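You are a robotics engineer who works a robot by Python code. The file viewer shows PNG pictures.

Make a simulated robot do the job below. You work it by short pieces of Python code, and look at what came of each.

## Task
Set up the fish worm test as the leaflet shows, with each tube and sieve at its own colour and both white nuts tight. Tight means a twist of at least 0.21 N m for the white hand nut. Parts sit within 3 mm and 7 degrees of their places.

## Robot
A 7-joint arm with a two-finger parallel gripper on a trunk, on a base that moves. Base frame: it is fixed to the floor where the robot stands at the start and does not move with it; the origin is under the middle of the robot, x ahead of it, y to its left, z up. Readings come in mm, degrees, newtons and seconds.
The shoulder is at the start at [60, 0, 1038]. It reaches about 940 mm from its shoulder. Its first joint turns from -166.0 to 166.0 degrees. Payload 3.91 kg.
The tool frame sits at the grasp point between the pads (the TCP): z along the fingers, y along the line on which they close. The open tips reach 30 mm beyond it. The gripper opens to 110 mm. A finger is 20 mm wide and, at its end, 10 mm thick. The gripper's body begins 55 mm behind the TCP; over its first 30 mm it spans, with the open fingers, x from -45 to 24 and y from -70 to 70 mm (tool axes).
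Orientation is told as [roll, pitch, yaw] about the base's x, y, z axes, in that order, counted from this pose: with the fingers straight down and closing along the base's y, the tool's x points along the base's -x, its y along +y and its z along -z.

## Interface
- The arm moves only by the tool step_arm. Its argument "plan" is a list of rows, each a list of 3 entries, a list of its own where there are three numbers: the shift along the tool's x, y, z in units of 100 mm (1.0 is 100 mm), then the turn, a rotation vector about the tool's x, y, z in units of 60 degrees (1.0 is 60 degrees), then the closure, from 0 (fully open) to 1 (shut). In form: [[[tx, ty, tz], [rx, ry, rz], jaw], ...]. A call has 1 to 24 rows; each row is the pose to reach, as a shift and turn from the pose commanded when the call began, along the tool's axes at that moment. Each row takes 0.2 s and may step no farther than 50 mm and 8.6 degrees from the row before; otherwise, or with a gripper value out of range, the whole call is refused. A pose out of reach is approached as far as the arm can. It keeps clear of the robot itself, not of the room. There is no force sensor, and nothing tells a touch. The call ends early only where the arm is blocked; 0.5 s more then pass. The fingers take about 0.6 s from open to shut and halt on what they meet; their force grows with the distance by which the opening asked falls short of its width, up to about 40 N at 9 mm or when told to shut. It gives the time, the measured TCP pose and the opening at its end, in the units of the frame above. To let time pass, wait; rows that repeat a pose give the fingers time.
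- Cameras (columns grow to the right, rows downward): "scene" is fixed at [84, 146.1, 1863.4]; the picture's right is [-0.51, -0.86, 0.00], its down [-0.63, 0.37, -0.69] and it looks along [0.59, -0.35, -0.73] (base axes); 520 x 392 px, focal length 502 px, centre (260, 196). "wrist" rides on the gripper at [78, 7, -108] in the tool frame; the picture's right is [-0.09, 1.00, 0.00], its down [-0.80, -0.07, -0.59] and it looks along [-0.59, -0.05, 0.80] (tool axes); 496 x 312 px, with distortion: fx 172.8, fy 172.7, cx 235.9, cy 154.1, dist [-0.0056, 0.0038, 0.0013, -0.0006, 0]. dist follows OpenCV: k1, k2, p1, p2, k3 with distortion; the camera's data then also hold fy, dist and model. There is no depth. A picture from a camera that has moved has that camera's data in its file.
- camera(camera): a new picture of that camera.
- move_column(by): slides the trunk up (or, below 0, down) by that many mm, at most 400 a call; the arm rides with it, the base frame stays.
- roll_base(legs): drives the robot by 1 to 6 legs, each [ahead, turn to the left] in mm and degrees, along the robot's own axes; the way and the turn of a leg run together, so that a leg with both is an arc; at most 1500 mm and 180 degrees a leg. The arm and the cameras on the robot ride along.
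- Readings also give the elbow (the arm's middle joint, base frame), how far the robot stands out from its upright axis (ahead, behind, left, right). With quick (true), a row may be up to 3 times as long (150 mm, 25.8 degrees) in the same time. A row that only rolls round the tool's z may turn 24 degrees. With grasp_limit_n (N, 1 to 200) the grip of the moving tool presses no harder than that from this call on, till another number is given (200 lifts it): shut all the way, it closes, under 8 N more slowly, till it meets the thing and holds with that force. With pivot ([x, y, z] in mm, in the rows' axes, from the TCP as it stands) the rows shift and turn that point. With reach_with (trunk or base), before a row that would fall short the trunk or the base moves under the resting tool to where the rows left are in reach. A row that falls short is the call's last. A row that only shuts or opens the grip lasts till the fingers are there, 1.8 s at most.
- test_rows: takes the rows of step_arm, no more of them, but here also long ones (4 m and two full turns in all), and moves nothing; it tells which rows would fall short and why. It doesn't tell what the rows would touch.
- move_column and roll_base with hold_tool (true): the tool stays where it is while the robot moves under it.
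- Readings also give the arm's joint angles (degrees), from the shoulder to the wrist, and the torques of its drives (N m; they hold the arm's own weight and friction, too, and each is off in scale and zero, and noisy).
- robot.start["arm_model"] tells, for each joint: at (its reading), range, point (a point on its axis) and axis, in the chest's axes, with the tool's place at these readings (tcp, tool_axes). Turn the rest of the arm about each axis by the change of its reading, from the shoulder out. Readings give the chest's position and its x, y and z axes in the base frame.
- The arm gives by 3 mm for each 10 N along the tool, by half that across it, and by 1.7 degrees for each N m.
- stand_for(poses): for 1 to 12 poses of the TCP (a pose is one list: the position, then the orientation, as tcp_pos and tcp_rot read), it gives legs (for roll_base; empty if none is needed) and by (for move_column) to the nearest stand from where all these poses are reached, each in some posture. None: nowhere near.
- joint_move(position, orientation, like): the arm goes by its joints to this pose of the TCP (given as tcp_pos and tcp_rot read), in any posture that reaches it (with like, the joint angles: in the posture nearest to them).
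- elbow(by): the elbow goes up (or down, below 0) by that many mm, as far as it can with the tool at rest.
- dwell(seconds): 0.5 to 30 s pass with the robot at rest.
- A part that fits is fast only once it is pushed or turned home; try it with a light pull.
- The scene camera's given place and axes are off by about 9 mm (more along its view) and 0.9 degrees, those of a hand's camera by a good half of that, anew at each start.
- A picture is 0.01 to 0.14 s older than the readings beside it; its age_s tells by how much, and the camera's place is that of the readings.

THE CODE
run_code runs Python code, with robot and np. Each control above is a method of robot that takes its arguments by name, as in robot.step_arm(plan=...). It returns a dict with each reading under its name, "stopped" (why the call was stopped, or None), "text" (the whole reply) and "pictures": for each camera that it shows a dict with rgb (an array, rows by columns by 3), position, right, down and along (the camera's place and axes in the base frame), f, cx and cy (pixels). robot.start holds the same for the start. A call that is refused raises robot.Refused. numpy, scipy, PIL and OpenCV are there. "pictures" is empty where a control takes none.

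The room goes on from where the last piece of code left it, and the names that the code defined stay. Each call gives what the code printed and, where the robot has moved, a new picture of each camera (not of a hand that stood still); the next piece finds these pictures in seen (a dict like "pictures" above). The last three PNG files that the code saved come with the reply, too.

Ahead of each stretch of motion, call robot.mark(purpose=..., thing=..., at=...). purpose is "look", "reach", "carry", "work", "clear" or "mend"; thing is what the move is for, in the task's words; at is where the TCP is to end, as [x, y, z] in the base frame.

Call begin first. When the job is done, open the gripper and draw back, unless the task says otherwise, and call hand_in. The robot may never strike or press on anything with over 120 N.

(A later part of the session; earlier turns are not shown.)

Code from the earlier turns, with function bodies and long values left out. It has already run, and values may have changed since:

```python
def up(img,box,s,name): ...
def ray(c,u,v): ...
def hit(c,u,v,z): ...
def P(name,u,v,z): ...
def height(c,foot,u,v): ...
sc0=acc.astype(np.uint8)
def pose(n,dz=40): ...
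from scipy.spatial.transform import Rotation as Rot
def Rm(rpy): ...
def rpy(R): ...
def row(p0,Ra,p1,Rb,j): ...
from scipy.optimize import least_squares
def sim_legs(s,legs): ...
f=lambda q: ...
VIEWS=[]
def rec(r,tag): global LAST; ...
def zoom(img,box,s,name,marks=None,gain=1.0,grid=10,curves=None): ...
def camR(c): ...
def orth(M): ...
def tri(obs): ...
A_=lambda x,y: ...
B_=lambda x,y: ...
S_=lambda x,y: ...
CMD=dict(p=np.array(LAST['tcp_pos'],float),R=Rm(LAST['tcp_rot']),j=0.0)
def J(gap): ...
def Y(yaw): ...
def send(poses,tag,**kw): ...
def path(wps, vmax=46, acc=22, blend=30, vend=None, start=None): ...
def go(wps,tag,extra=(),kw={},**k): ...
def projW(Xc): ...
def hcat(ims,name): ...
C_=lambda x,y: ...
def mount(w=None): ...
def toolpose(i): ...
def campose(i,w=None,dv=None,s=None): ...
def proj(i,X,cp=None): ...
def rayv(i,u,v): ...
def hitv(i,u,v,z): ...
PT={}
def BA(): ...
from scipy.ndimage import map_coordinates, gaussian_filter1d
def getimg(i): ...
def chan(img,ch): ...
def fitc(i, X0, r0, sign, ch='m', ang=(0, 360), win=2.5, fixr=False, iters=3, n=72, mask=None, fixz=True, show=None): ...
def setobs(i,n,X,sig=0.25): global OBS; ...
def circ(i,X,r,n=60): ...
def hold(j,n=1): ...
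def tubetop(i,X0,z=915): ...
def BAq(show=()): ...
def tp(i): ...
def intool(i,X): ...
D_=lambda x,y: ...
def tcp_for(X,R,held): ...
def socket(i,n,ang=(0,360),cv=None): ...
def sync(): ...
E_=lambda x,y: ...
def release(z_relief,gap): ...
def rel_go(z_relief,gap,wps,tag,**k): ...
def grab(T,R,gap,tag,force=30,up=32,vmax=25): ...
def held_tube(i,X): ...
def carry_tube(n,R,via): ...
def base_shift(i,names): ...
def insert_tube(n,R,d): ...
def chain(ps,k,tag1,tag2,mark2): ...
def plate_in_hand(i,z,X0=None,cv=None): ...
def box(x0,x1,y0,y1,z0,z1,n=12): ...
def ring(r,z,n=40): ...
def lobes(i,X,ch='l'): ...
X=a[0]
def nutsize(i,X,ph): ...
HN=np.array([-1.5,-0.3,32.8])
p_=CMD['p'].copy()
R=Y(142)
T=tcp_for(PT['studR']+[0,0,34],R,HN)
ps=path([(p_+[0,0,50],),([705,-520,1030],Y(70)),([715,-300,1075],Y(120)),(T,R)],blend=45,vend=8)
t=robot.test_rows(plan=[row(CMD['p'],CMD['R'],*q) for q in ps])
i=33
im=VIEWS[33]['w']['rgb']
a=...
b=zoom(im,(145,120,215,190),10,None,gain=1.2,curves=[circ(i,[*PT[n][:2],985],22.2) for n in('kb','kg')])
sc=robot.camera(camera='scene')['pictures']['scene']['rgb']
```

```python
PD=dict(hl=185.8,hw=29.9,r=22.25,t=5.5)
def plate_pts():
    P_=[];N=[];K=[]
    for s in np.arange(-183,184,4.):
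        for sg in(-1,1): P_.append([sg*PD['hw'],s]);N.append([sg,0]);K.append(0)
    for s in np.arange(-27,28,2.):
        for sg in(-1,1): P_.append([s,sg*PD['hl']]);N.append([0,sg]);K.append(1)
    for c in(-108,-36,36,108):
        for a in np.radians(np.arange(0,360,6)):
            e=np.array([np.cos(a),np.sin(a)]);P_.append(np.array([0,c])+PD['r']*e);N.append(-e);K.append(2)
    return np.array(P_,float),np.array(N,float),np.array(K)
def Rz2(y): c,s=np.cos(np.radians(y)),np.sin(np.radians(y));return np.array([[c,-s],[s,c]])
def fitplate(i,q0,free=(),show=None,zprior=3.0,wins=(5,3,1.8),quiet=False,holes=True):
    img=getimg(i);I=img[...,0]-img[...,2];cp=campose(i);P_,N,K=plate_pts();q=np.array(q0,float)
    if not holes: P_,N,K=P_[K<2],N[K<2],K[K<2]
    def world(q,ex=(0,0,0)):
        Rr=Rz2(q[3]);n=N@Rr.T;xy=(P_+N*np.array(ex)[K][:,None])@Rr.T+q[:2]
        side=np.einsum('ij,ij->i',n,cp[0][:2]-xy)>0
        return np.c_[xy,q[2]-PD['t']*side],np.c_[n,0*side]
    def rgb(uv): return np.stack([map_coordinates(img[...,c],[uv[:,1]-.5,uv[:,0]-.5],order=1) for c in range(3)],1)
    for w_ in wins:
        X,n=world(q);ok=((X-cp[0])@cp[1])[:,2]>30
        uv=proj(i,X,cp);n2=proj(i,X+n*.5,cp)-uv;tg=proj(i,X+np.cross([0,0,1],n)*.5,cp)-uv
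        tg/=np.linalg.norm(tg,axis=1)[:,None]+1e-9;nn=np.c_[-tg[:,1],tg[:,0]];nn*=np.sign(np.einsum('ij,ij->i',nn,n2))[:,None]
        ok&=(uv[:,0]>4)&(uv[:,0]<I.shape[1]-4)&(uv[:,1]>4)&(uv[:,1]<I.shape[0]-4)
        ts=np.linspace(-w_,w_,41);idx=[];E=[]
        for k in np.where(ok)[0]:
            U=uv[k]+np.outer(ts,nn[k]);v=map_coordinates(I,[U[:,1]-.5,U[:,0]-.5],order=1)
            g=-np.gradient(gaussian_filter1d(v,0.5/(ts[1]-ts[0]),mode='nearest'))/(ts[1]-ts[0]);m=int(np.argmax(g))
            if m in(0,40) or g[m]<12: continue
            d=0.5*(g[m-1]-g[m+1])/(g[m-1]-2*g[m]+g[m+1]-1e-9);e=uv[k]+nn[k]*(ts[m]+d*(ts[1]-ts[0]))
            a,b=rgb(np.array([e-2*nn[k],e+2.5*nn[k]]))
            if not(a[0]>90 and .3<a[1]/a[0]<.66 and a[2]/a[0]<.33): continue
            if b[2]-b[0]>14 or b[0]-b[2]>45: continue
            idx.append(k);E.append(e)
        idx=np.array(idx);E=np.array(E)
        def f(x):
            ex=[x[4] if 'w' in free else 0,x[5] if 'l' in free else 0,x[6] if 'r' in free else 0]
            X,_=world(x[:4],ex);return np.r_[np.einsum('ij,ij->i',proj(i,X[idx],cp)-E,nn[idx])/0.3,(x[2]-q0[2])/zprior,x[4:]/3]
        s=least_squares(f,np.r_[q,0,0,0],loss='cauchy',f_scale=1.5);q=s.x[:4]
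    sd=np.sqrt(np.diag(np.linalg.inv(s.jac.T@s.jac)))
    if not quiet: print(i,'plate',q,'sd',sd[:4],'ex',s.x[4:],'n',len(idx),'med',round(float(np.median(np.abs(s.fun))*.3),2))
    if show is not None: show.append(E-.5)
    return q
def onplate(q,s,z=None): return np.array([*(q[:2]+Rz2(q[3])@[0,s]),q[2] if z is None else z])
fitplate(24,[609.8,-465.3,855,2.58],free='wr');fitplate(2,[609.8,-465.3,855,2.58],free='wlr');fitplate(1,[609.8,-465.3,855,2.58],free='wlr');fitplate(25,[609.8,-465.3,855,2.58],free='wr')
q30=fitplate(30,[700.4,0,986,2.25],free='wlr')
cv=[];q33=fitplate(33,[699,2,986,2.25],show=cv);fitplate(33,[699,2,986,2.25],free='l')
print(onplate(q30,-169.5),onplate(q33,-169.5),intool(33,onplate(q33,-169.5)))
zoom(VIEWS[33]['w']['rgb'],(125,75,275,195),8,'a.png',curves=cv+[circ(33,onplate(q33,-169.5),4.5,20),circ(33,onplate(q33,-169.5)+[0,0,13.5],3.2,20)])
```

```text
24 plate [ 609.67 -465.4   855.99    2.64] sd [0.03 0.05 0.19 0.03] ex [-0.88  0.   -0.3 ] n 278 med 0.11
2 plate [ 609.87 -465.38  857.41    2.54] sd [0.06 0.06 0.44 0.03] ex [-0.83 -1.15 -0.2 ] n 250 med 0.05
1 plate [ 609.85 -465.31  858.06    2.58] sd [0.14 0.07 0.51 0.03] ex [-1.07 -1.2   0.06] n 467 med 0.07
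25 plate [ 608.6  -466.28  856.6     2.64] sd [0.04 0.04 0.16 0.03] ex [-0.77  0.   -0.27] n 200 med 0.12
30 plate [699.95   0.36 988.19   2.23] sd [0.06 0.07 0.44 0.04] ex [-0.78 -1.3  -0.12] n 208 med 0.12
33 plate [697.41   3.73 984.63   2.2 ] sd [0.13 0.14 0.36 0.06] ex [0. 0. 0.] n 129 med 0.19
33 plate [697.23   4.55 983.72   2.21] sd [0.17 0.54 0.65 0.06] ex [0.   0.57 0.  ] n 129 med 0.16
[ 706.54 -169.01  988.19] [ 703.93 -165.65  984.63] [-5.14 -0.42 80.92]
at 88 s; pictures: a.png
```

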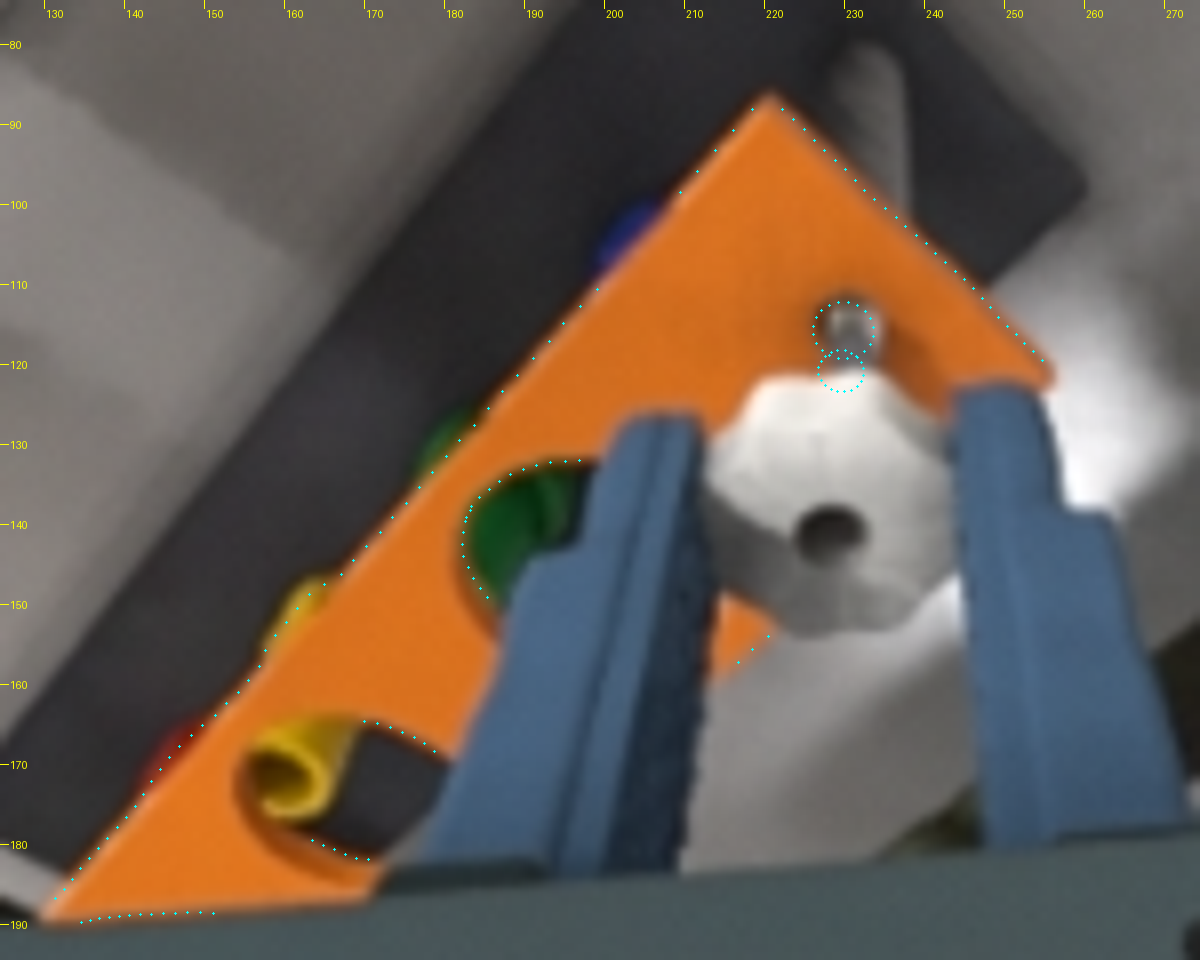

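```python
PD.update(hl=184.9,hw=29.2,r=22.5,t=5.5)
for k in (24,25,2): fitplate(k,[609.8,-465.3,855,2.58])
q30=fitplate(30,[700.4,0,986,2.25])
cv=[];q33=fitplate(33,[698,3,986,2.25],show=cv);fitplate(33,[698,3,986,2.25],free='wl')
st=onplate(q33,-169.5);print(onplate(q30,-169.5),st,intool(33,st))
print('direct',intool(33,hitv(33,231.1,116.0,q33[2])))
zoom(VIEWS[33]['w']['rgb'],(205,95,255,155),18,'a.png',curves=[circ(33,st,4.5,20),circ(33,st+[0,0,13],3.2,20)])
for k in (1,2):
    for n in ('plR','plL'):
        if k==2 and n=='plL':continue
        q=fitplate(k,[609.8,-465.3,855,2.58],quiet=True);a=fitc(k,[*PT[n][:2],q[2]],4.5,+1,ch='r',n=30,win=3);print(k,n,a,Rz2(-q[3])@(a[0][:2]-q[:2]))
```

```text
24 plate [ 609.61 -465.54  855.12    2.62] sd [0.03 0.06 0.14 0.03] ex [0. 0. 0.] n 279 med 0.18
25 plate [ 608.5  -466.4   855.77    2.61] sd [0.04 0.04 0.12 0.04] ex [0. 0. 0.] n 201 med 0.19
2 plate [ 609.77 -465.38  856.43    2.59] sd [0.05 0.06 0.25 0.03] ex [0. 0. 0.] n 250 med 0.08
30 plate [699.89   0.27 987.19   2.25] sd [0.07 0.06 0.14 0.05] ex [0. 0. 0.] n 210 med 0.14
33 plate [698.32   2.29 986.78   2.15] sd [0.14 0.13 0.38 0.06] ex [0. 0. 0.] n 129 med 0.21
33 plate [697.18   4.45 983.8    2.19] sd [0.26 0.66 0.88 0.05] ex [0.66 1.08 0.  ] n 127 med 0.11
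[ 706.55 -169.1   987.19] [ 704.66 -167.09  986.78] [-3.67  0.24 78.76]
direct [-3.76  0.56 78.76]
1 plR (array([ 617.12, -634.87,  856.78]), 4.17, 30, 0.15) [  -0.75 -169.66]
1 plL (array([ 602.44, -295.89,  856.78]), 3.91, 30, 0.2) [ -0.19 169.63]
2 plR (array([ 617.42, -635.07,  856.43]), 4.29, 30, 0.15) [  -0.02 -169.86]
at 88 s; pictures: a.png
```

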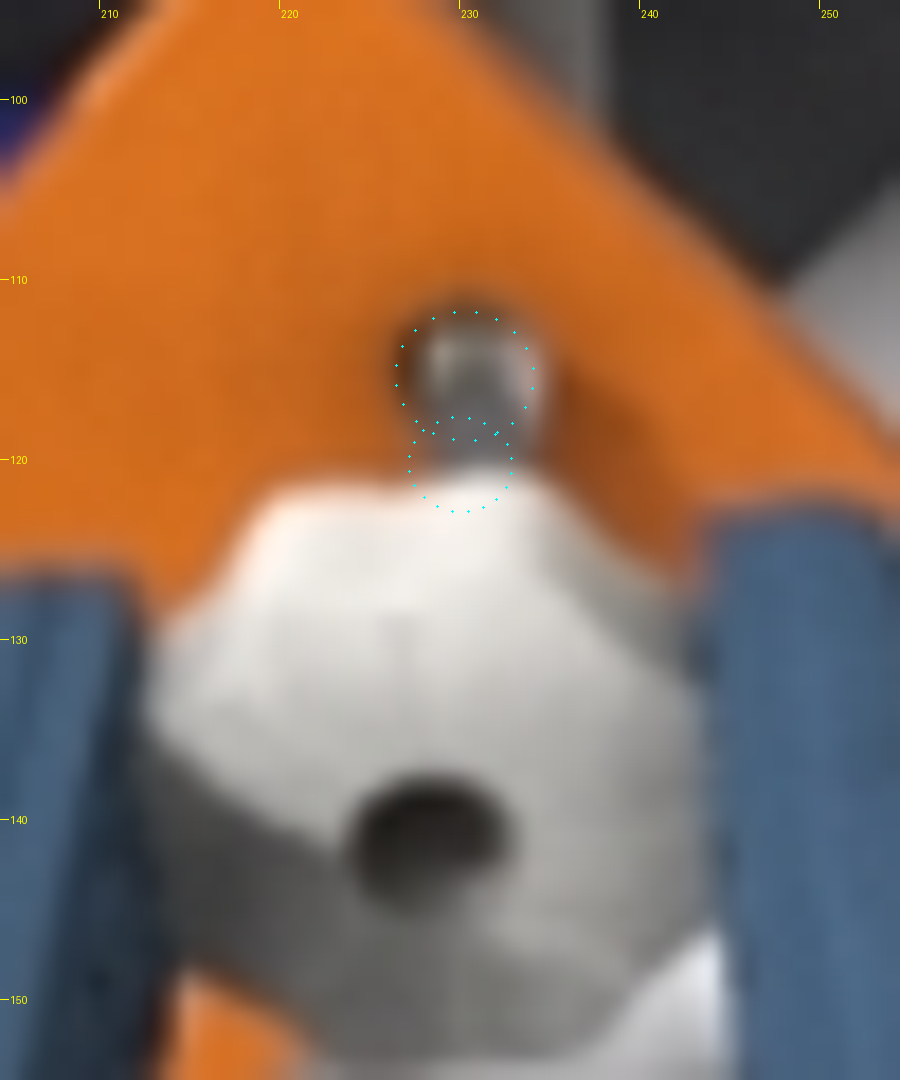

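```python
HN=np.array([-1.6,-0.35,32.8])
stw=hitv(33,231.3,116.0,q33[2]);SOFF=stw[:2]-onplate(q33,-169.7)[:2];print(stw,SOFF)
sync();R=Y(142);T=tcp_for([stw[0],stw[1],1003.5],R,HN)
r=go([(T+[0,0,12],R),(T,R)],'near studR',vmax=12,acc=7,vend=2.5,blend=6)
i=len(VIEWS)-1
cv=[];q=fitplate(i,q33,show=cv);fitplate(i,q33,free='wl')
st=onplate(q,-169.7)+[*SOFF,0];p_,Rt=tp(i);print(st,'nut',p_+Rt@HN)
zoom(VIEWS[i]['w']['rgb'],(150,80,290,195),8,'a.png',curves=cv)
```

```text
[ 704.23 -167.45  986.78] [-0.44 -0.16]
34 near studR t 88.9 [706.1, -170.9, 1037.5] [0.1, 0.1, 142.1] gap 27.0 stop None
   err [ 0.82 -2.19  1.2 ] rot [-0.14 -0.02  0.1 ] tq [-0.98, -12.84, 0.13, -5.18, -0.16, -0.07, 0.08] q [5.8, 5.3, 3.3, 140.7, -0.8, 34.1, -140.4] trunk [-582.0, 28.0]
34 plate [699.54   1.13 986.95   2.25] sd [0.18 0.14 0.38 0.08] ex [0. 0. 0.] n 89 med 0.15
34 plate [698.54   3.66 984.26   2.25] sd [0.31 0.77 0.89 0.08] ex [0.42 0.68 0.  ] n 88 med 0.1
[ 705.76 -168.6   986.95] nut [ 705.42 -168.87 1004.56]
at 89 s; pictures: scene, wrist, a.png
```

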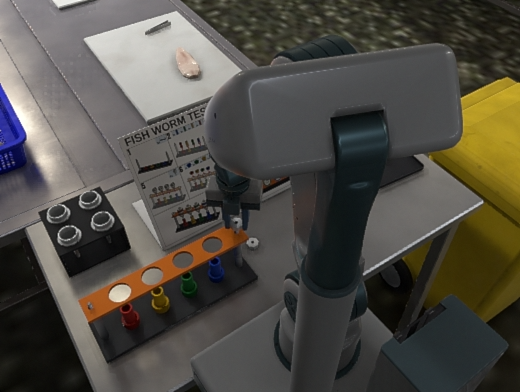

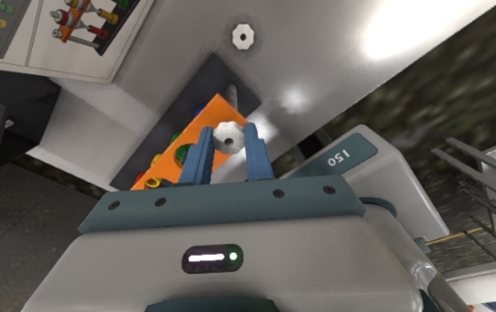

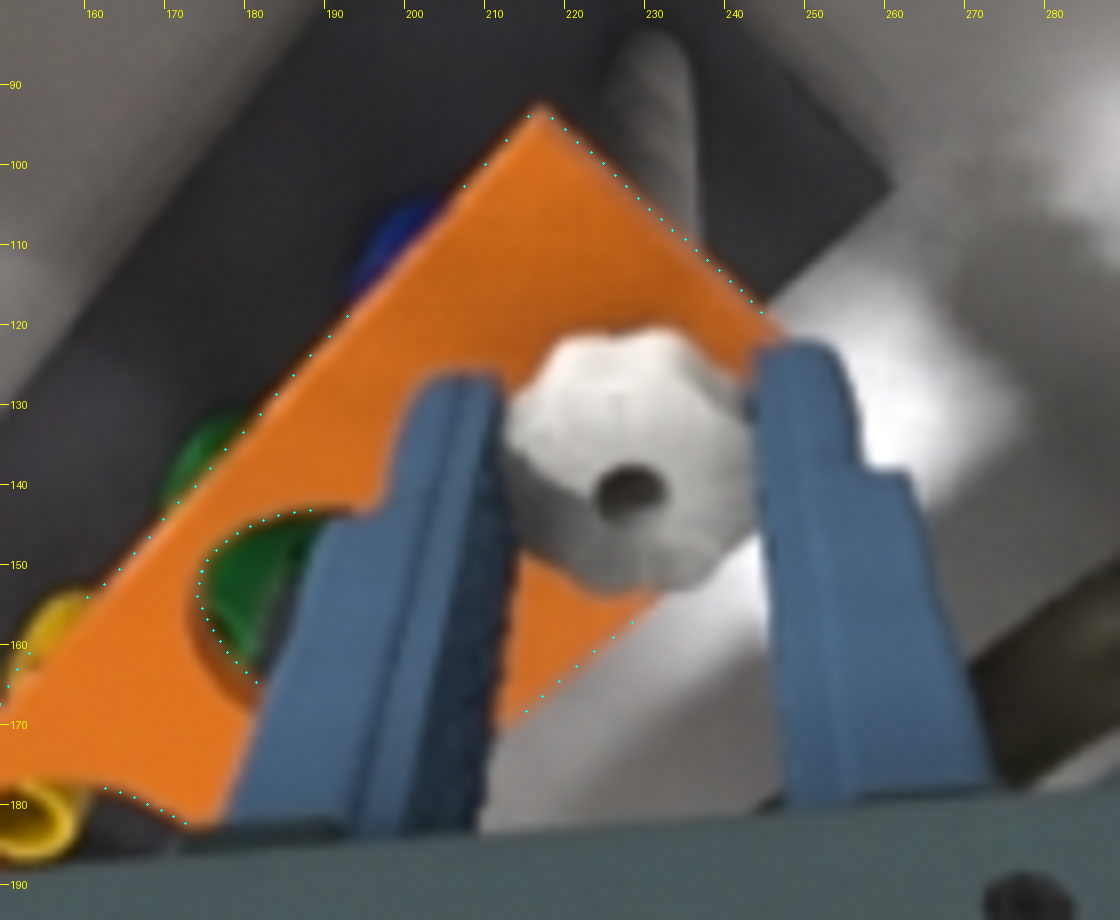

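```python
sync();R=CMD['R'].copy();T=CMD['p']+[0.3,0.25,0]
r=send([(T+[0,0,-z],R,1) for z in (2,4,6,7.5,8.5)],'on studR')
i=len(VIEWS)-1
def nutstate(i,s=-169.7):
    q=fitplate(i,q33,wins=(6,3,1.8));st=onplate(q,s)+[*SOFF,0];p_,Rt=tp(i)
    print('stud in tool',intool(i,st),'TCP above plate',round(p_[2]-q[2],2));return q
q=nutstate(i)
zoom(VIEWS[i]['w']['rgb'],(150,80,290,195),8,'a.png')
```

```text
35 on studR t 90.2 [707.7, -169.5, 1030.6] [0.2, 0.1, 142.1] gap 27.0 stop None
   err [0.94 0.28 1.73] rot [-0.06  0.06 -0.04] tq [-1.02, -13.56, 0.28, -5.49, -0.15, -0.08, 0.09] q [5.8, 6.6, 3.3, 140.9, -1.0, 32.6, -140.1] trunk [-582.0, 28.0]
35 plate [698.95   1.55 986.75   2.43] sd [0.27 0.15 0.42 0.11] ex [0. 0. 0.] n 77 med 0.15
stud in tool [-2.25 -0.15 43.75] TCP above plate 43.75
at 90 s; pictures: scene, wrist, a.png
```

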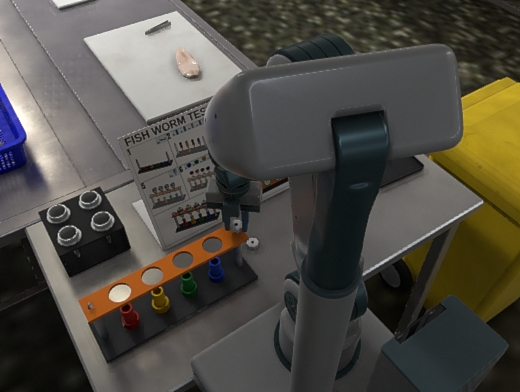

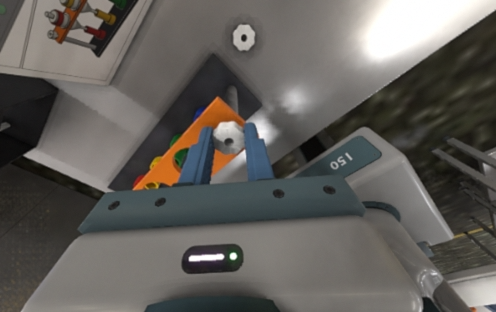

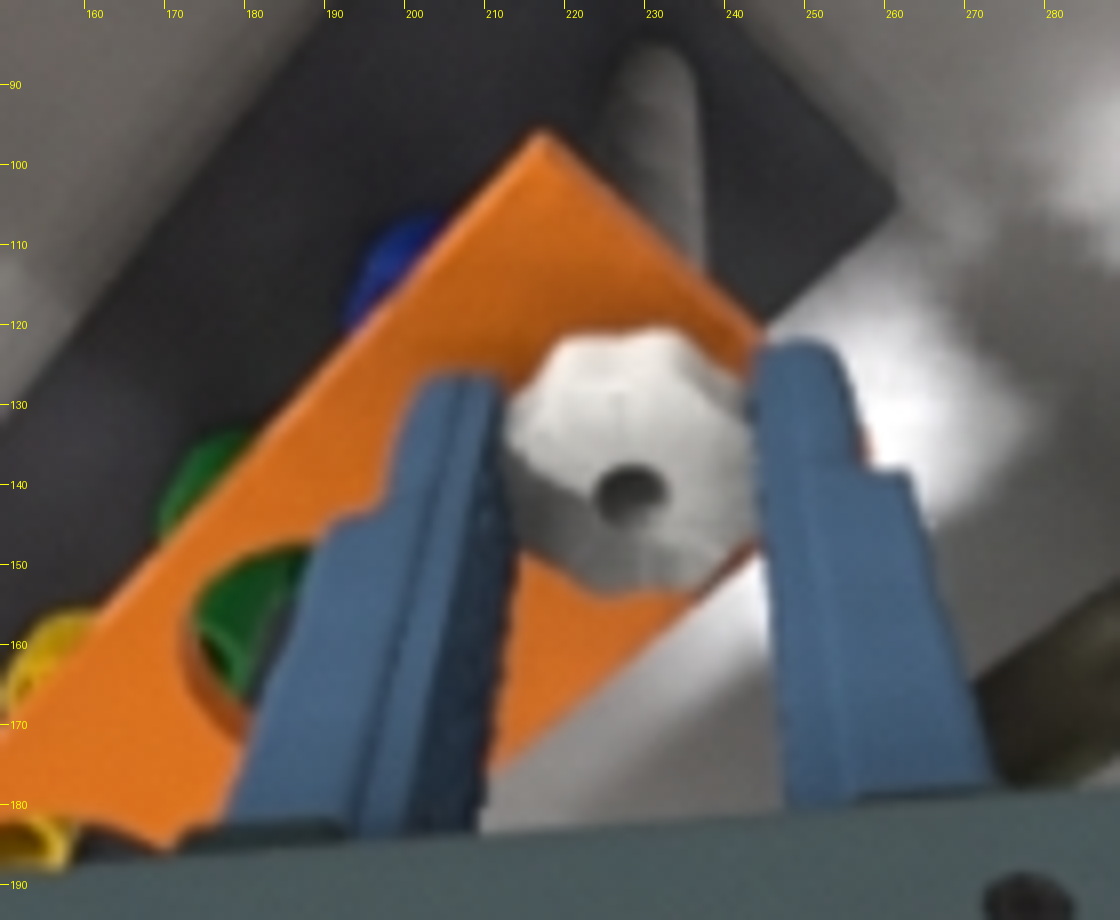

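```python
T=CMD['p'].copy()
r=send([(T+[0,0,-z],R,1) for z in (1.5,3)],'push studR')
i=len(VIEWS)-1;q=nutstate(i)
```

```text
36 push studR t 90.9 [706.7, -170.7, 1027.1] [0.2, 0.0, 142.1] gap 27.1 stop None
   err [-0.06 -0.92  1.23] rot [ 0.01  0.14 -0.04] tq [-0.97, -14.19, 0.36, -5.8, -0.2, -0.38, 0.08] q [5.8, 7.0, 3.3, 141.2, -1.0, 31.9, -140.1] trunk [-582.0, 28.0]
36 plate [698.66   0.69 986.81   2.49] sd [0.24 0.15 0.43 0.1 ] ex [0. 0. 0.] n 79 med 0.13
stud in tool [-1.51 -0.41 40.26] TCP above plate 40.26
at 91 s; pictures: scene, wrist
```

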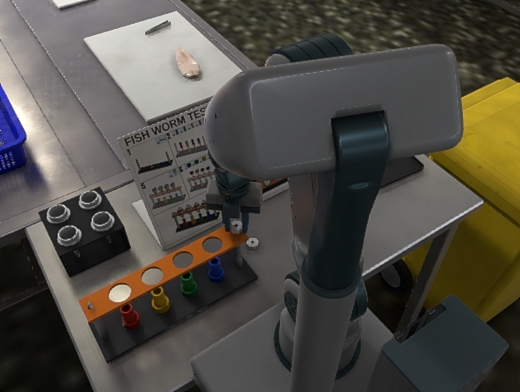

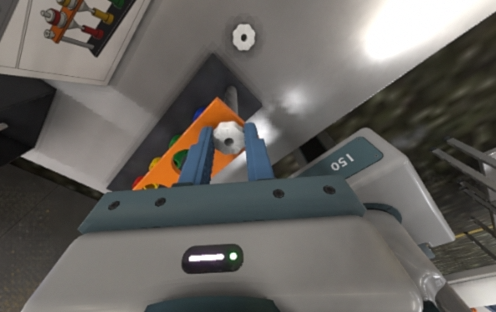

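```python
T=CMD['p']+R@np.array([-0.5,0,0])
r=send([(T+[0,0,-z],R,1) for z in (1.5,3,4.5)],'push studR')
i=len(VIEWS)-1;q=nutstate(i)
```

```text
37 push studR t 91.6 [706.6, -170.7, 1027.0] [0.1, 0.1, 142.1] gap 27.0 stop None
   err [ 0.23 -1.22  5.64] rot [ 0.02 -0.   -0.04] tq [-0.84, -6.81, 0.29, -2.95, -0.1, -0.32, 0.05] q [5.8, 7.1, 3.3, 141.1, -1.0, 31.8, -140.1] trunk [-582.0, 28.0]
37 plate [698.61   0.93 986.67   2.51] sd [0.3  0.15 0.4  0.13] ex [0. 0. 0.] n 80 med 0.17
stud in tool [-1.62 -0.57 40.28] TCP above plate 40.28
at 92 s; pictures: scene, wrist
```

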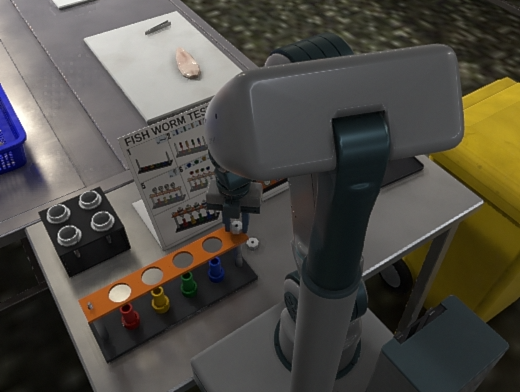

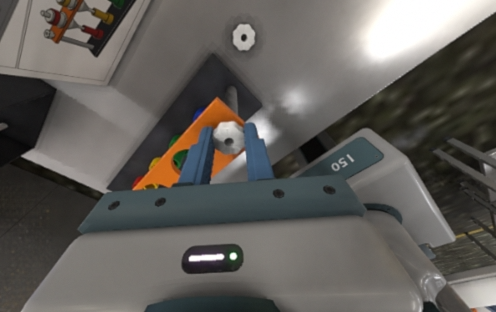

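```python
def Rz(a): return Rot.from_euler('z',a,degrees=True).as_matrix()
def spin_poses(deg,piv,dz=0,step=23.5,jaw=None,start=None,ease=True):
    p0,R0_,j=start or (CMD['p'],CMD['R'],CMD['j']);j=j if jaw is None else jaw
    n=int(np.ceil(abs(deg)/step+(0.6 if ease and abs(deg)>30 else 0)))
    w=np.ones(n)
    if ease and n>2: w[0]=w[-1]=0.7
    ts=np.cumsum(w)/w.sum();c=p0+R0_@piv;out=[]
    for t in ts:
        Rk=R0_@Rz(deg*t);out.append((c-Rk@piv+[0,0,dz*t],Rk,j))
    return out
def send2(poses,tag,**kw):
    # like send, but rotation vectors are unwrapped for rolls past 180 degrees
    rows=[];prev=0
    for p_,R_,j_ in poses:
        rw=row(CMD['p'],CMD['R'],p_,R_,j_);v=np.array(rw[1])*60;a=np.linalg.norm(v)
        if a>1e-6:
            c=[v,v-360*v/a];v=min(c,key=lambda u:np.linalg.norm(u-prev))
        prev=v;rw[1]=[float(x) for x in v/60];rows.append(rw)
    r=robot.step_arm(plan=rows,**kw)
    CMD['p'],CMD['R'],CMD['j']=np.array(poses[-1][0],float),poses[-1][1],poses[-1][2]
    rec(r,tag)
    print('   err',np.array(r['tcp_pos'])-CMD['p'],'rot',Rot.from_matrix(Rm(r['tcp_rot'])@CMD['R'].T).as_rotvec(degrees=True),'tq',r['joint torques'],'q7',r['joint angles'][-1],r.get("joints allow a turn about the tool's z of"))
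    if r['stopped']: print(r['text'])
    return r
robot.mark(purpose='work',thing='white nut',at=[706,-170,1025])
piv=np.array([-1.55,-0.45,0])
st=(CMD['p']+[0,0,3],CMD['R'],1.0)
ps=[st]+spin_poses(300,piv,dz=-0.6,start=st)
try:
    r=send2(ps,'turn1')
except robot.Refused as e: print('refused',e)
i=len(VIEWS)-1;q=nutstate(i)
zoom(VIEWS[i]['w']['rgb'],(150,80,290,195),8,'a.png')
```

```text
38 turn1 t 95.0 [706.7, -170.3, 1025.8] [-0.2, -0.4, -157.3] gap 27.0 stop None
   err [-0.33 -2.3   2.04] rot [0.2  0.46 0.56] tq [-1.83, -10.67, 0.06, -5.02, 0.25, -0.36, 0.08] q7 146.8 [80.0, -330.0]
38 plate [699.68   0.62 986.55   2.  ] sd [0.08 0.07 0.11 0.04] ex [0. 0. 0.] n 194 med 0.22
stud in tool [-0.84 -1.18 39.14] TCP above plate 39.13
at 95 s; pictures: scene, wrist, a.png
```

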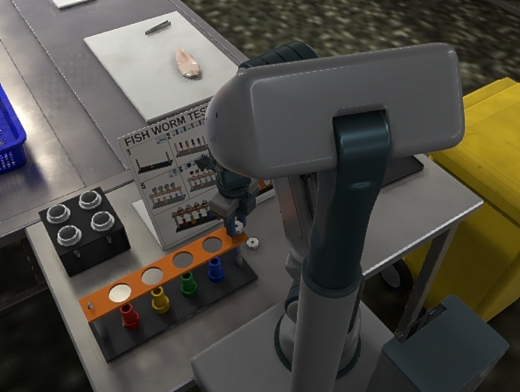

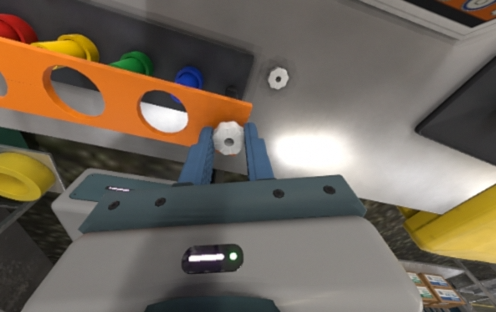

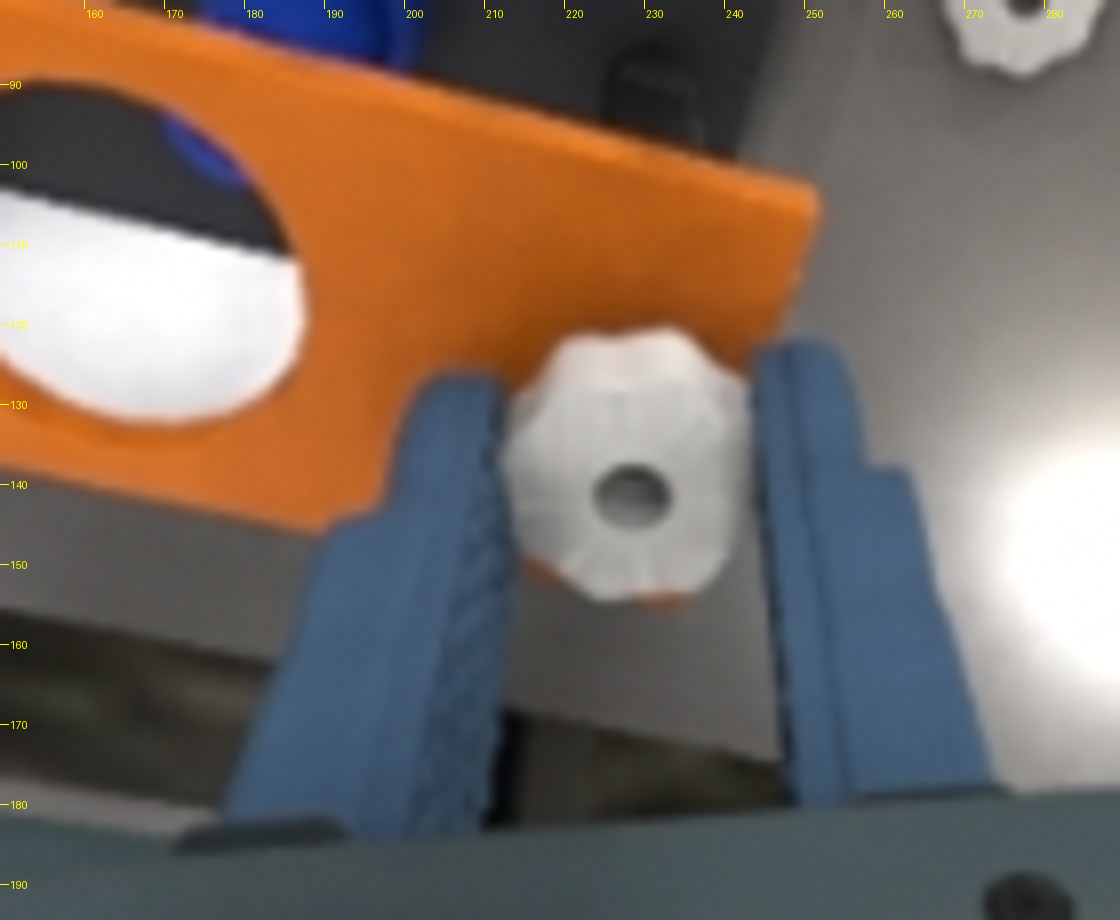

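```python
def wind_back(deg,shift,gap=40,tag='back'):
    st=(CMD['p'].copy(),CMD['R'],J(gap))
    ps=spin_poses(-deg,np.zeros(3),start=st)
    ps=[st]+[(p_+np.array(shift)*(k+1)/len(ps),R_,j) for k,(p_,R_,j) in enumerate(ps)]
    return send2(ps,tag)
c=CMD['p']+CMD['R']@piv
r=wind_back(315,c-CMD['p']+[0,-1.2,0.8])
i=len(VIEWS)-1
def nutlook(i,dz_guess):
    q=fitplate(i,q33,wins=(6,3,1.8),quiet=True);p_,Rt=tp(i)
    X=onplate(q,SS)+[0,0,dz_guess]
    a=fitc(i,X,4.2,+1,win=3,ch='l',n=36,iters=4)
    print('plate',q,'TCP above plate',round(p_[2]-q[2],2),'stud',intool(i,onplate(q,SS)),'hole',intool(i,a[0]),a[1:],'lobes-yaw',round((lobes(i,a[0])[0]-rpy(Rt)[2])%45-22.5,1))
    return intool(i,a[0]),p_[2]-q[2],a[0]
SS=-169.7
o=nutlook(i,20.6)
zoom(VIEWS[i]['w']['rgb'],(150,80,290,195),8,'a.png',curves=[circ(i,o[2],4.2,20)])
```

```text
39 back t 98.9 [706.8, -169.2, 1024.6] [0.5, 0.0, 157.3] gap 39.9 stop None
   err [1.38 0.17 0.04] rot [-0.3   0.21  0.16] tq [-0.95, -13.89, 0.08, -4.93, -0.09, -0.06, 0.09] q7 -153.5 [360.0, -20.0]
plate [699.01   2.17 987.4    2.32] TCP above plate 37.29 stud [-0.85 -1.35 37.28] hole [-0.73 -0.22 16.69] (4.14, 36, 0.08) lobes-yaw 6.2
at 99 s; pictures: scene, wrist, a.png
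```

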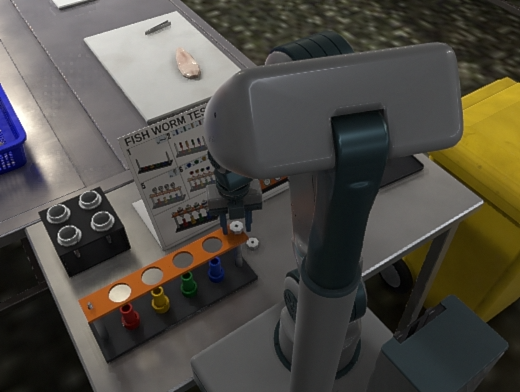

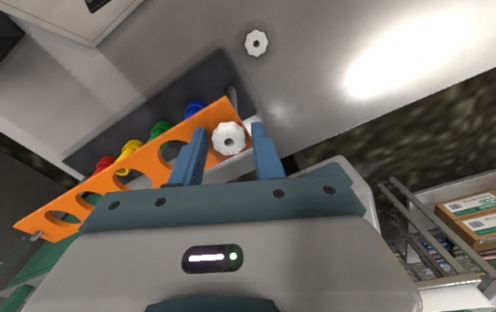

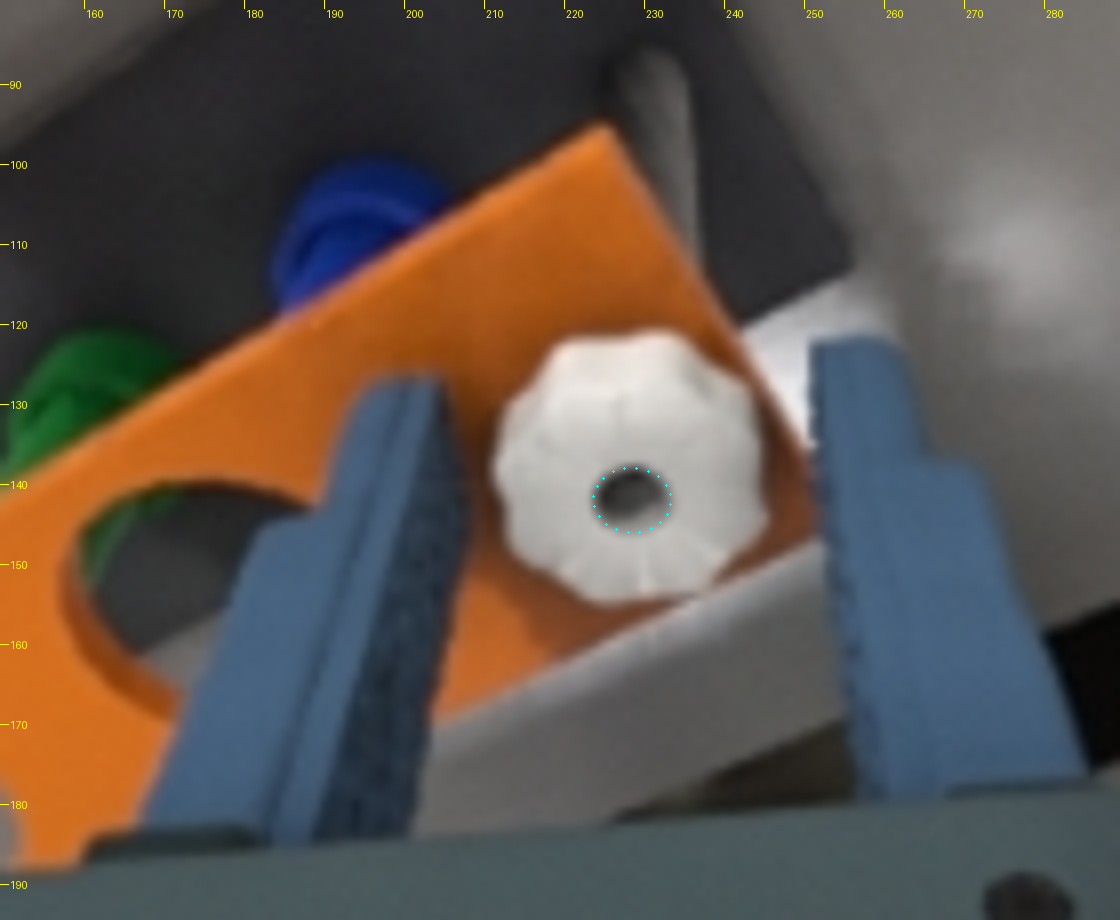

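```python
def stroke(deg,piv,dz,force=12,tag='turn',pre=None):
    p0=CMD['p']+(0 if pre is None else np.array(pre))
    ps=([(p0,CMD['R'],CMD['j'])] if pre is not None else [])+[(p0,CMD['R'],1.0)]
    ps+=spin_poses(deg,np.array(piv,float),dz=dz,start=ps[-1])
    return send2(ps,tag,grasp_limit_n=force)
NH=20.6
piv=np.array([-0.6,-0.1,0])
r=stroke(315,piv,-1.1);NH-=1.1;o=nutlook(len(VIEWS)-1,NH)
r=wind_back(315,CMD['R']@piv+[0,0,0.3]);o=nutlook(len(VIEWS)-1,NH)
```

```text
40 turn t 103.6 [706.0, -170.0, 1023.5] [-0.1, -0.1, -158.2] gap 27.3 stop None
   err [ 0.5  -1.09  0.04] rot [ 0.22  0.15 -0.34] tq [-1.51, -12.56, -0.43, -4.52, 0.15, 0.39, 0.0] q7 147.8 [80.0, -330.0]
plate [700.97   0.83 987.     1.56] TCP above plate 36.45 stud [ 0.02 -1.15 36.45] hole [-1.23 -0.29 16.95] (4.32, 36, 0.04) lobes-yaw -4.8
41 back t 107.5 [705.8, -171.3, 1023.8] [0.6, 0.0, 157.5] gap 40.7 stop None
   err [ 0.89 -2.26  0.04] rot [-0.39  0.25  0.36] tq [-0.45, -14.44, 0.28, -5.17, -0.04, 0.02, 0.02] q7 -153.3 [360.0, -20.0]
plate [698.75   0.63 987.96   2.59] TCP above plate 36.01 stud [ 0.3  -2.16 35.99] hole [ 0.23 -0.98 16.5 ] (4.25, 36, 0.05) lobes-yaw 3.4
at 107 s; pictures: scene, wrist
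```

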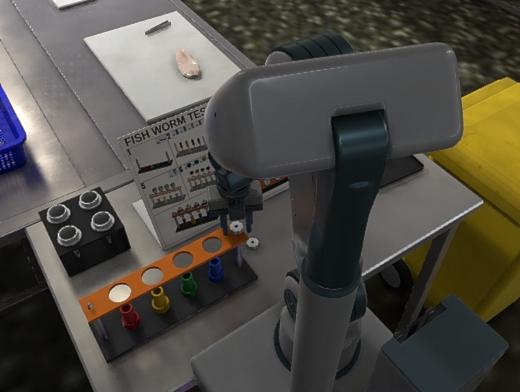

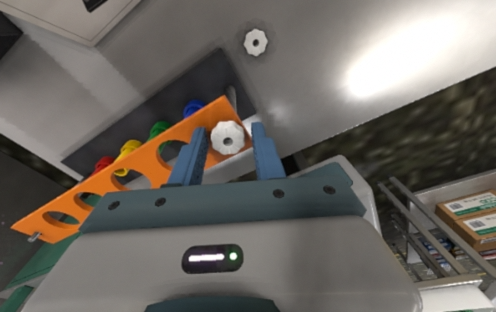

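```python
def run_down(nmax,o,force=12):
    global NH
    for k in range(nmax):
        h=np.array([o[0][0],o[0][1]+0.15,0])
        r=stroke(315,np.zeros(3),-1.0,force=force,pre=CMD['R']@h*0.8 if np.linalg.norm(h)>0.6 else None);NH-=1.1
        o=nutlook(len(VIEWS)-1,NH)
        if r['stopped'] or abs(r['joint torques'][6])>0.15 or r['finger_gap']>27.9: print('SEATED?');return o,True
        r=wind_back(315,[0,0,0.6]);o=nutlook(len(VIEWS)-1,NH)
    return o,False
o,seated=run_down(2,o)
i=len(VIEWS)-1
zoom(VIEWS[i]['w']['rgb'],(150,80,290,195),8,'a.png',curves=[circ(i,o[2],4.2,20)])
sc=robot.camera(camera='scene')['pictures']['scene']['rgb']
d=sc.astype(int)-sc0
zoom((128+d).clip(0,255).astype(np.uint8),(70,200,270,370),6,'b.png')
```

```text
42 turn t 112.1 [705.5, -169.6, 1022.6] [0.2, -0.4, -157.9] gap 27.4 stop None
   err [ 0.17 -1.09 -0.16] rot [-0.17  0.31 -0.04] tq [-1.9, -13.89, -0.01, -6.84, 0.32, -0.14, 0.07] q7 146.8 [80.0, -330.0]
plate [699.27   1.24 986.52   2.13] TCP above plate 36.56 stud [ 1.06 -1.24 36.55] hole [-0.27 -0.34 18.16] (4.27, 36, 0.06) lobes-yaw 0.2
43 back t 116.0 [705.3, -169.7, 1022.6] [0.4, -0.5, 157.4] gap 40.3 stop None
   err [-0.03 -1.19 -0.76] rot [-0.01  0.63  0.26] tq [-1.02, -14.34, -0.05, -5.06, -0.02, -0.08, 0.07] q7 -154.0 [360.0, -20.0]
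plate [698.35   1.41 987.32   2.3 ] TCP above plate 35.94 stud [-0.39 -1.24 35.94] hole [-0.38 -0.21 17.54] (4.19, 36, 0.06) lobes-yaw 6.3
44 turn t 120.4 [705.1, -169.9, 1021.5] [0.2, -0.5, -158.3] gap 27.5 stop None
   err [-0.23 -1.39 -0.86] rot [-0.21  0.41 -0.44] tq [-1.72, -13.23, 0.22, -4.97, 0.36, 0.02, 0.04] q7 147.5 [80.0, -340.0]
plate [699.21   1.38 986.31   1.99] TCP above plate 35.6 stud [ 0.74 -1.29 35.59] hole [-0.64 -0.31 18.31] (4.3, 36, 0.08) lobes-yaw 0.1
45 back t 124.3 [706.0, -169.8, 1022.3] [0.3, -0.1, 157.4] gap 40.2 stop None
   err [ 0.67 -1.29 -0.66] rot [-0.07  0.23  0.26] tq [-1.15, -13.84, -0.03, -5.34, -0.17, -0.07, 0.06] q7 -153.9 [360.0, -20.0]
plate [698.93   1.47 986.5    2.37] TCP above plate 36.17 stud [-0.28 -1.32 36.17] hole [-0.3  -0.34 18.87] (4.17, 36, 0.06) lobes-yaw 2.6
at 124 s; pictures: scene, wrist, a.png, b.png
```

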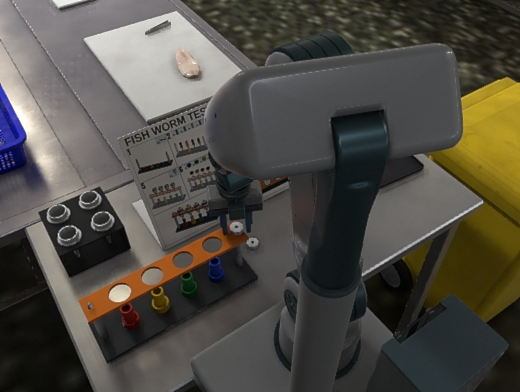

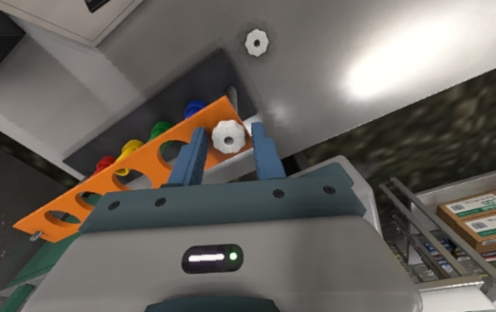

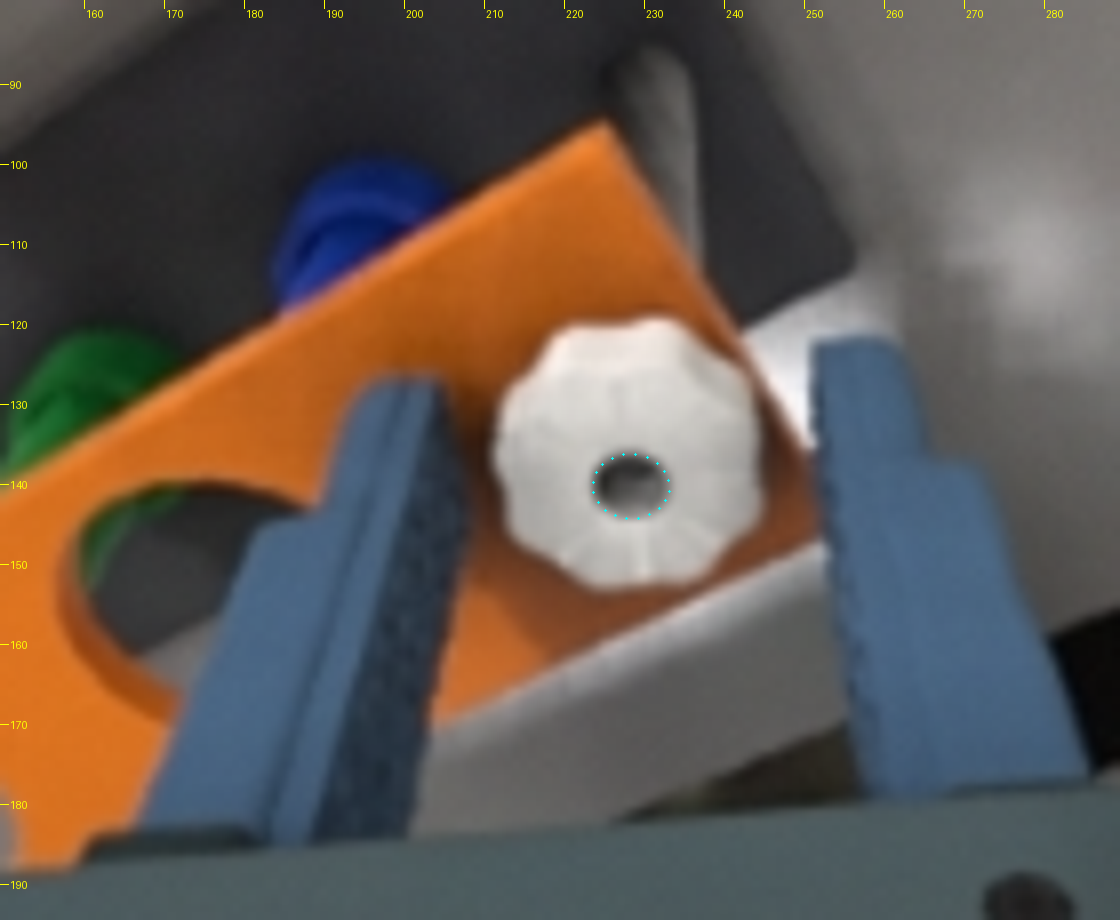

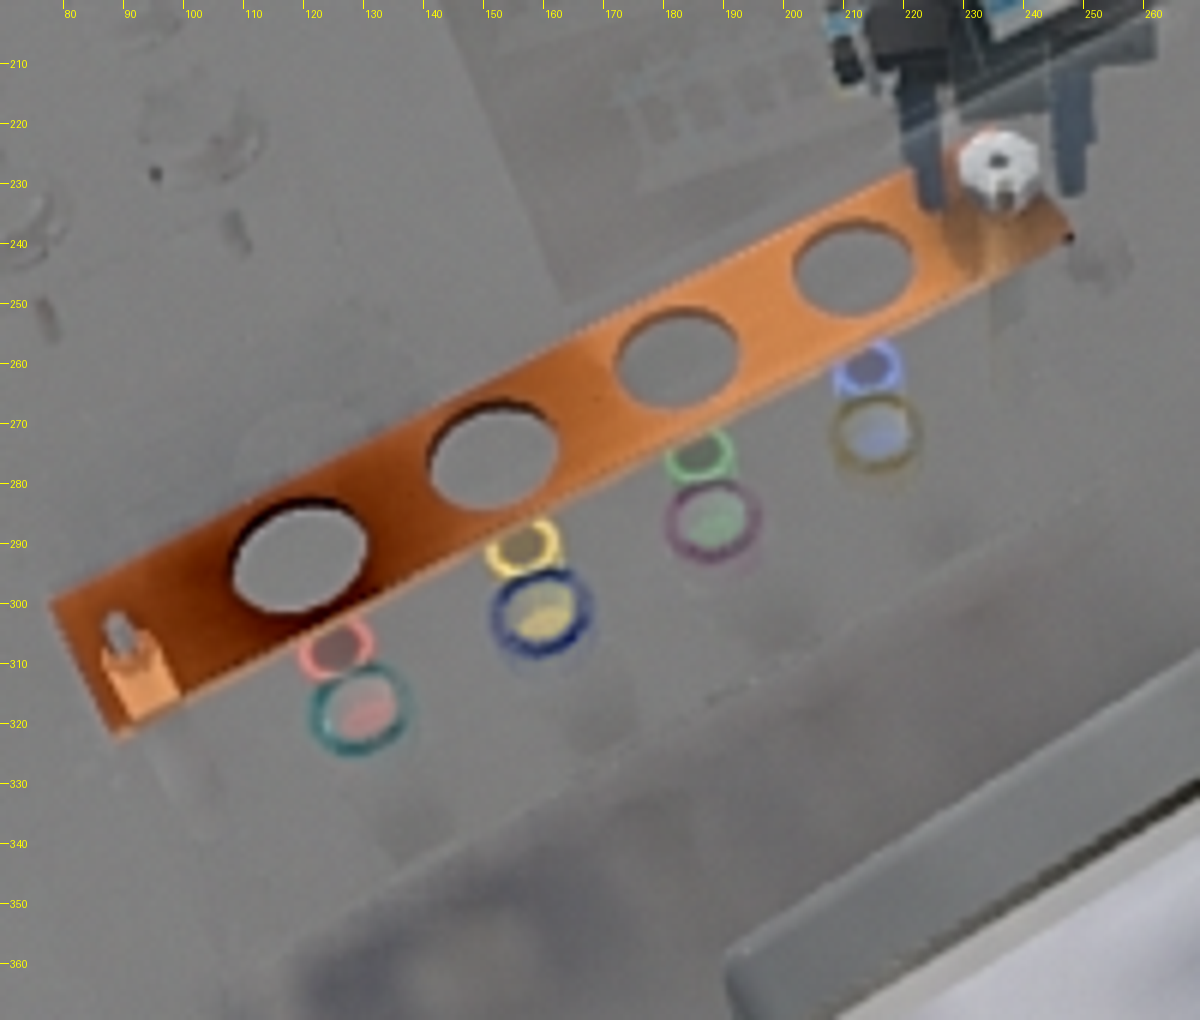

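```python
o,seated=run_down(3,o)
i=len(VIEWS)-1
zoom(VIEWS[i]['w']['rgb'],(150,80,290,195),8,'a.png',curves=[circ(i,o[2],4.2,20)])
```

```text
46 turn t 129.0 [707.7, -168.8, 1023.0] [0.1, 0.0, -157.6] gap 28.9 stop None
   err [ 2.37 -0.29  1.04] rot [ 0.07 -0.02  0.26] tq [-1.09, -12.58, -0.52, -4.56, 0.27, 0.45, 0.36] q7 146.6 [80.0, -340.0]
plate [700.53   1.44 987.4    1.85] TCP above plate 35.84 stud [-1.46 -1.22 35.84] hole [-2.9  -0.21 19.64] (4.27, 36, 0.06) lobes-yaw 2.6
SEATED?
at 129 s; pictures: scene, wrist, a.png
```

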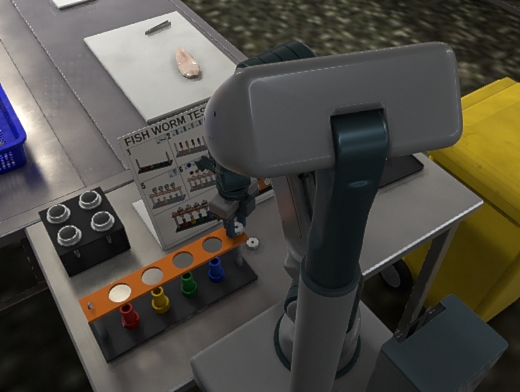

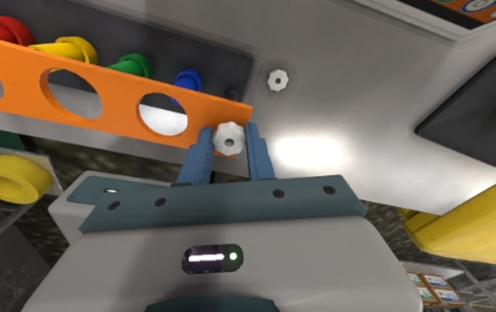

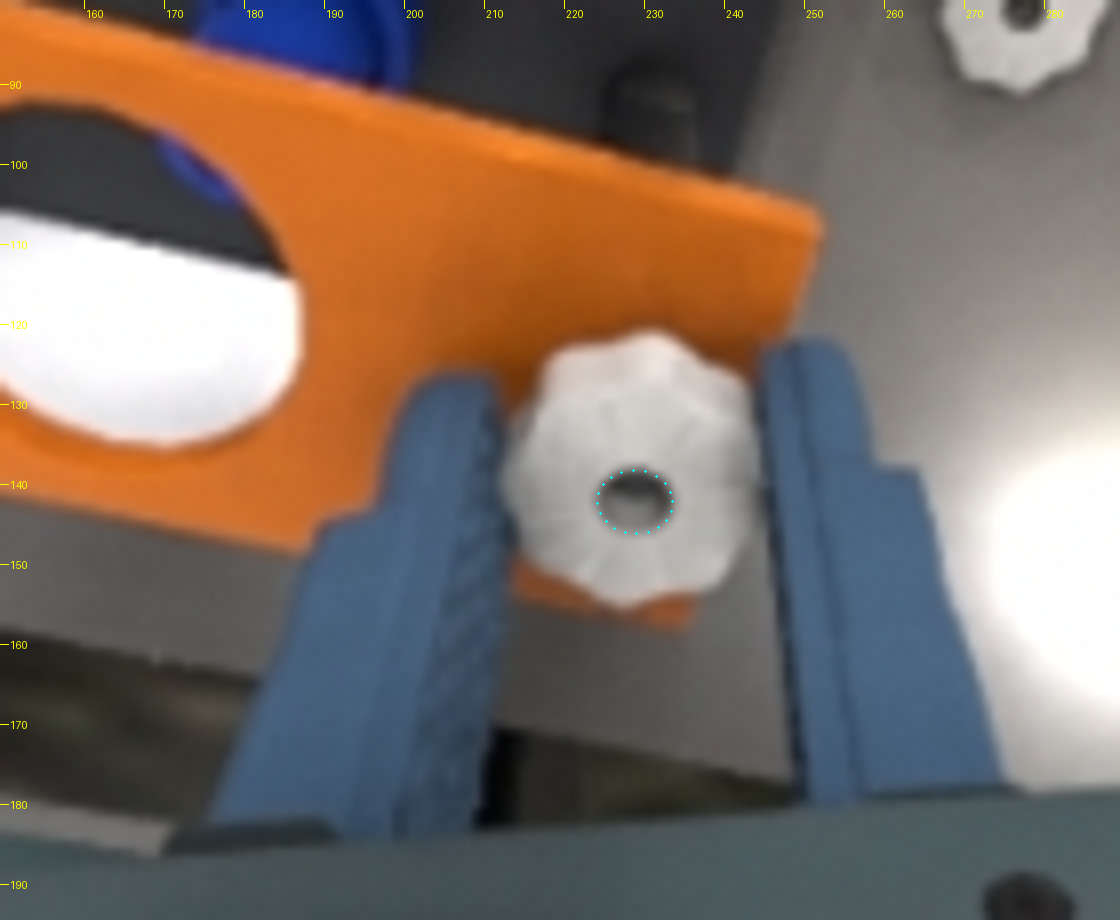

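```python
tq=[robot.dwell(seconds=0.5)['joint torques'][6] for k in range(3)];print(tq)
print('free',[V['r']['joint torques'][6] for V in VIEWS[33:46]],np.mean([V['r']['joint torques'][6] for V in VIEWS[:46]]),np.std([V['r']['joint torques'][6] for V in VIEWS[:46]]))
sc=robot.camera(camera='scene')['pictures']['scene']['rgb']
zoom(sc,(205,195,275,265),14,'b.png',gain=1.3)
```

```text
[0.25, 0.23, 0.27]
free [0.09, 0.08, 0.09, 0.08, 0.05, 0.08, 0.09, 0.0, 0.02, 0.07, 0.07, 0.04, 0.06] 0.019130434782608702 0.05123798213097821
at 130 s; pictures: scene, wrist, b.png
```

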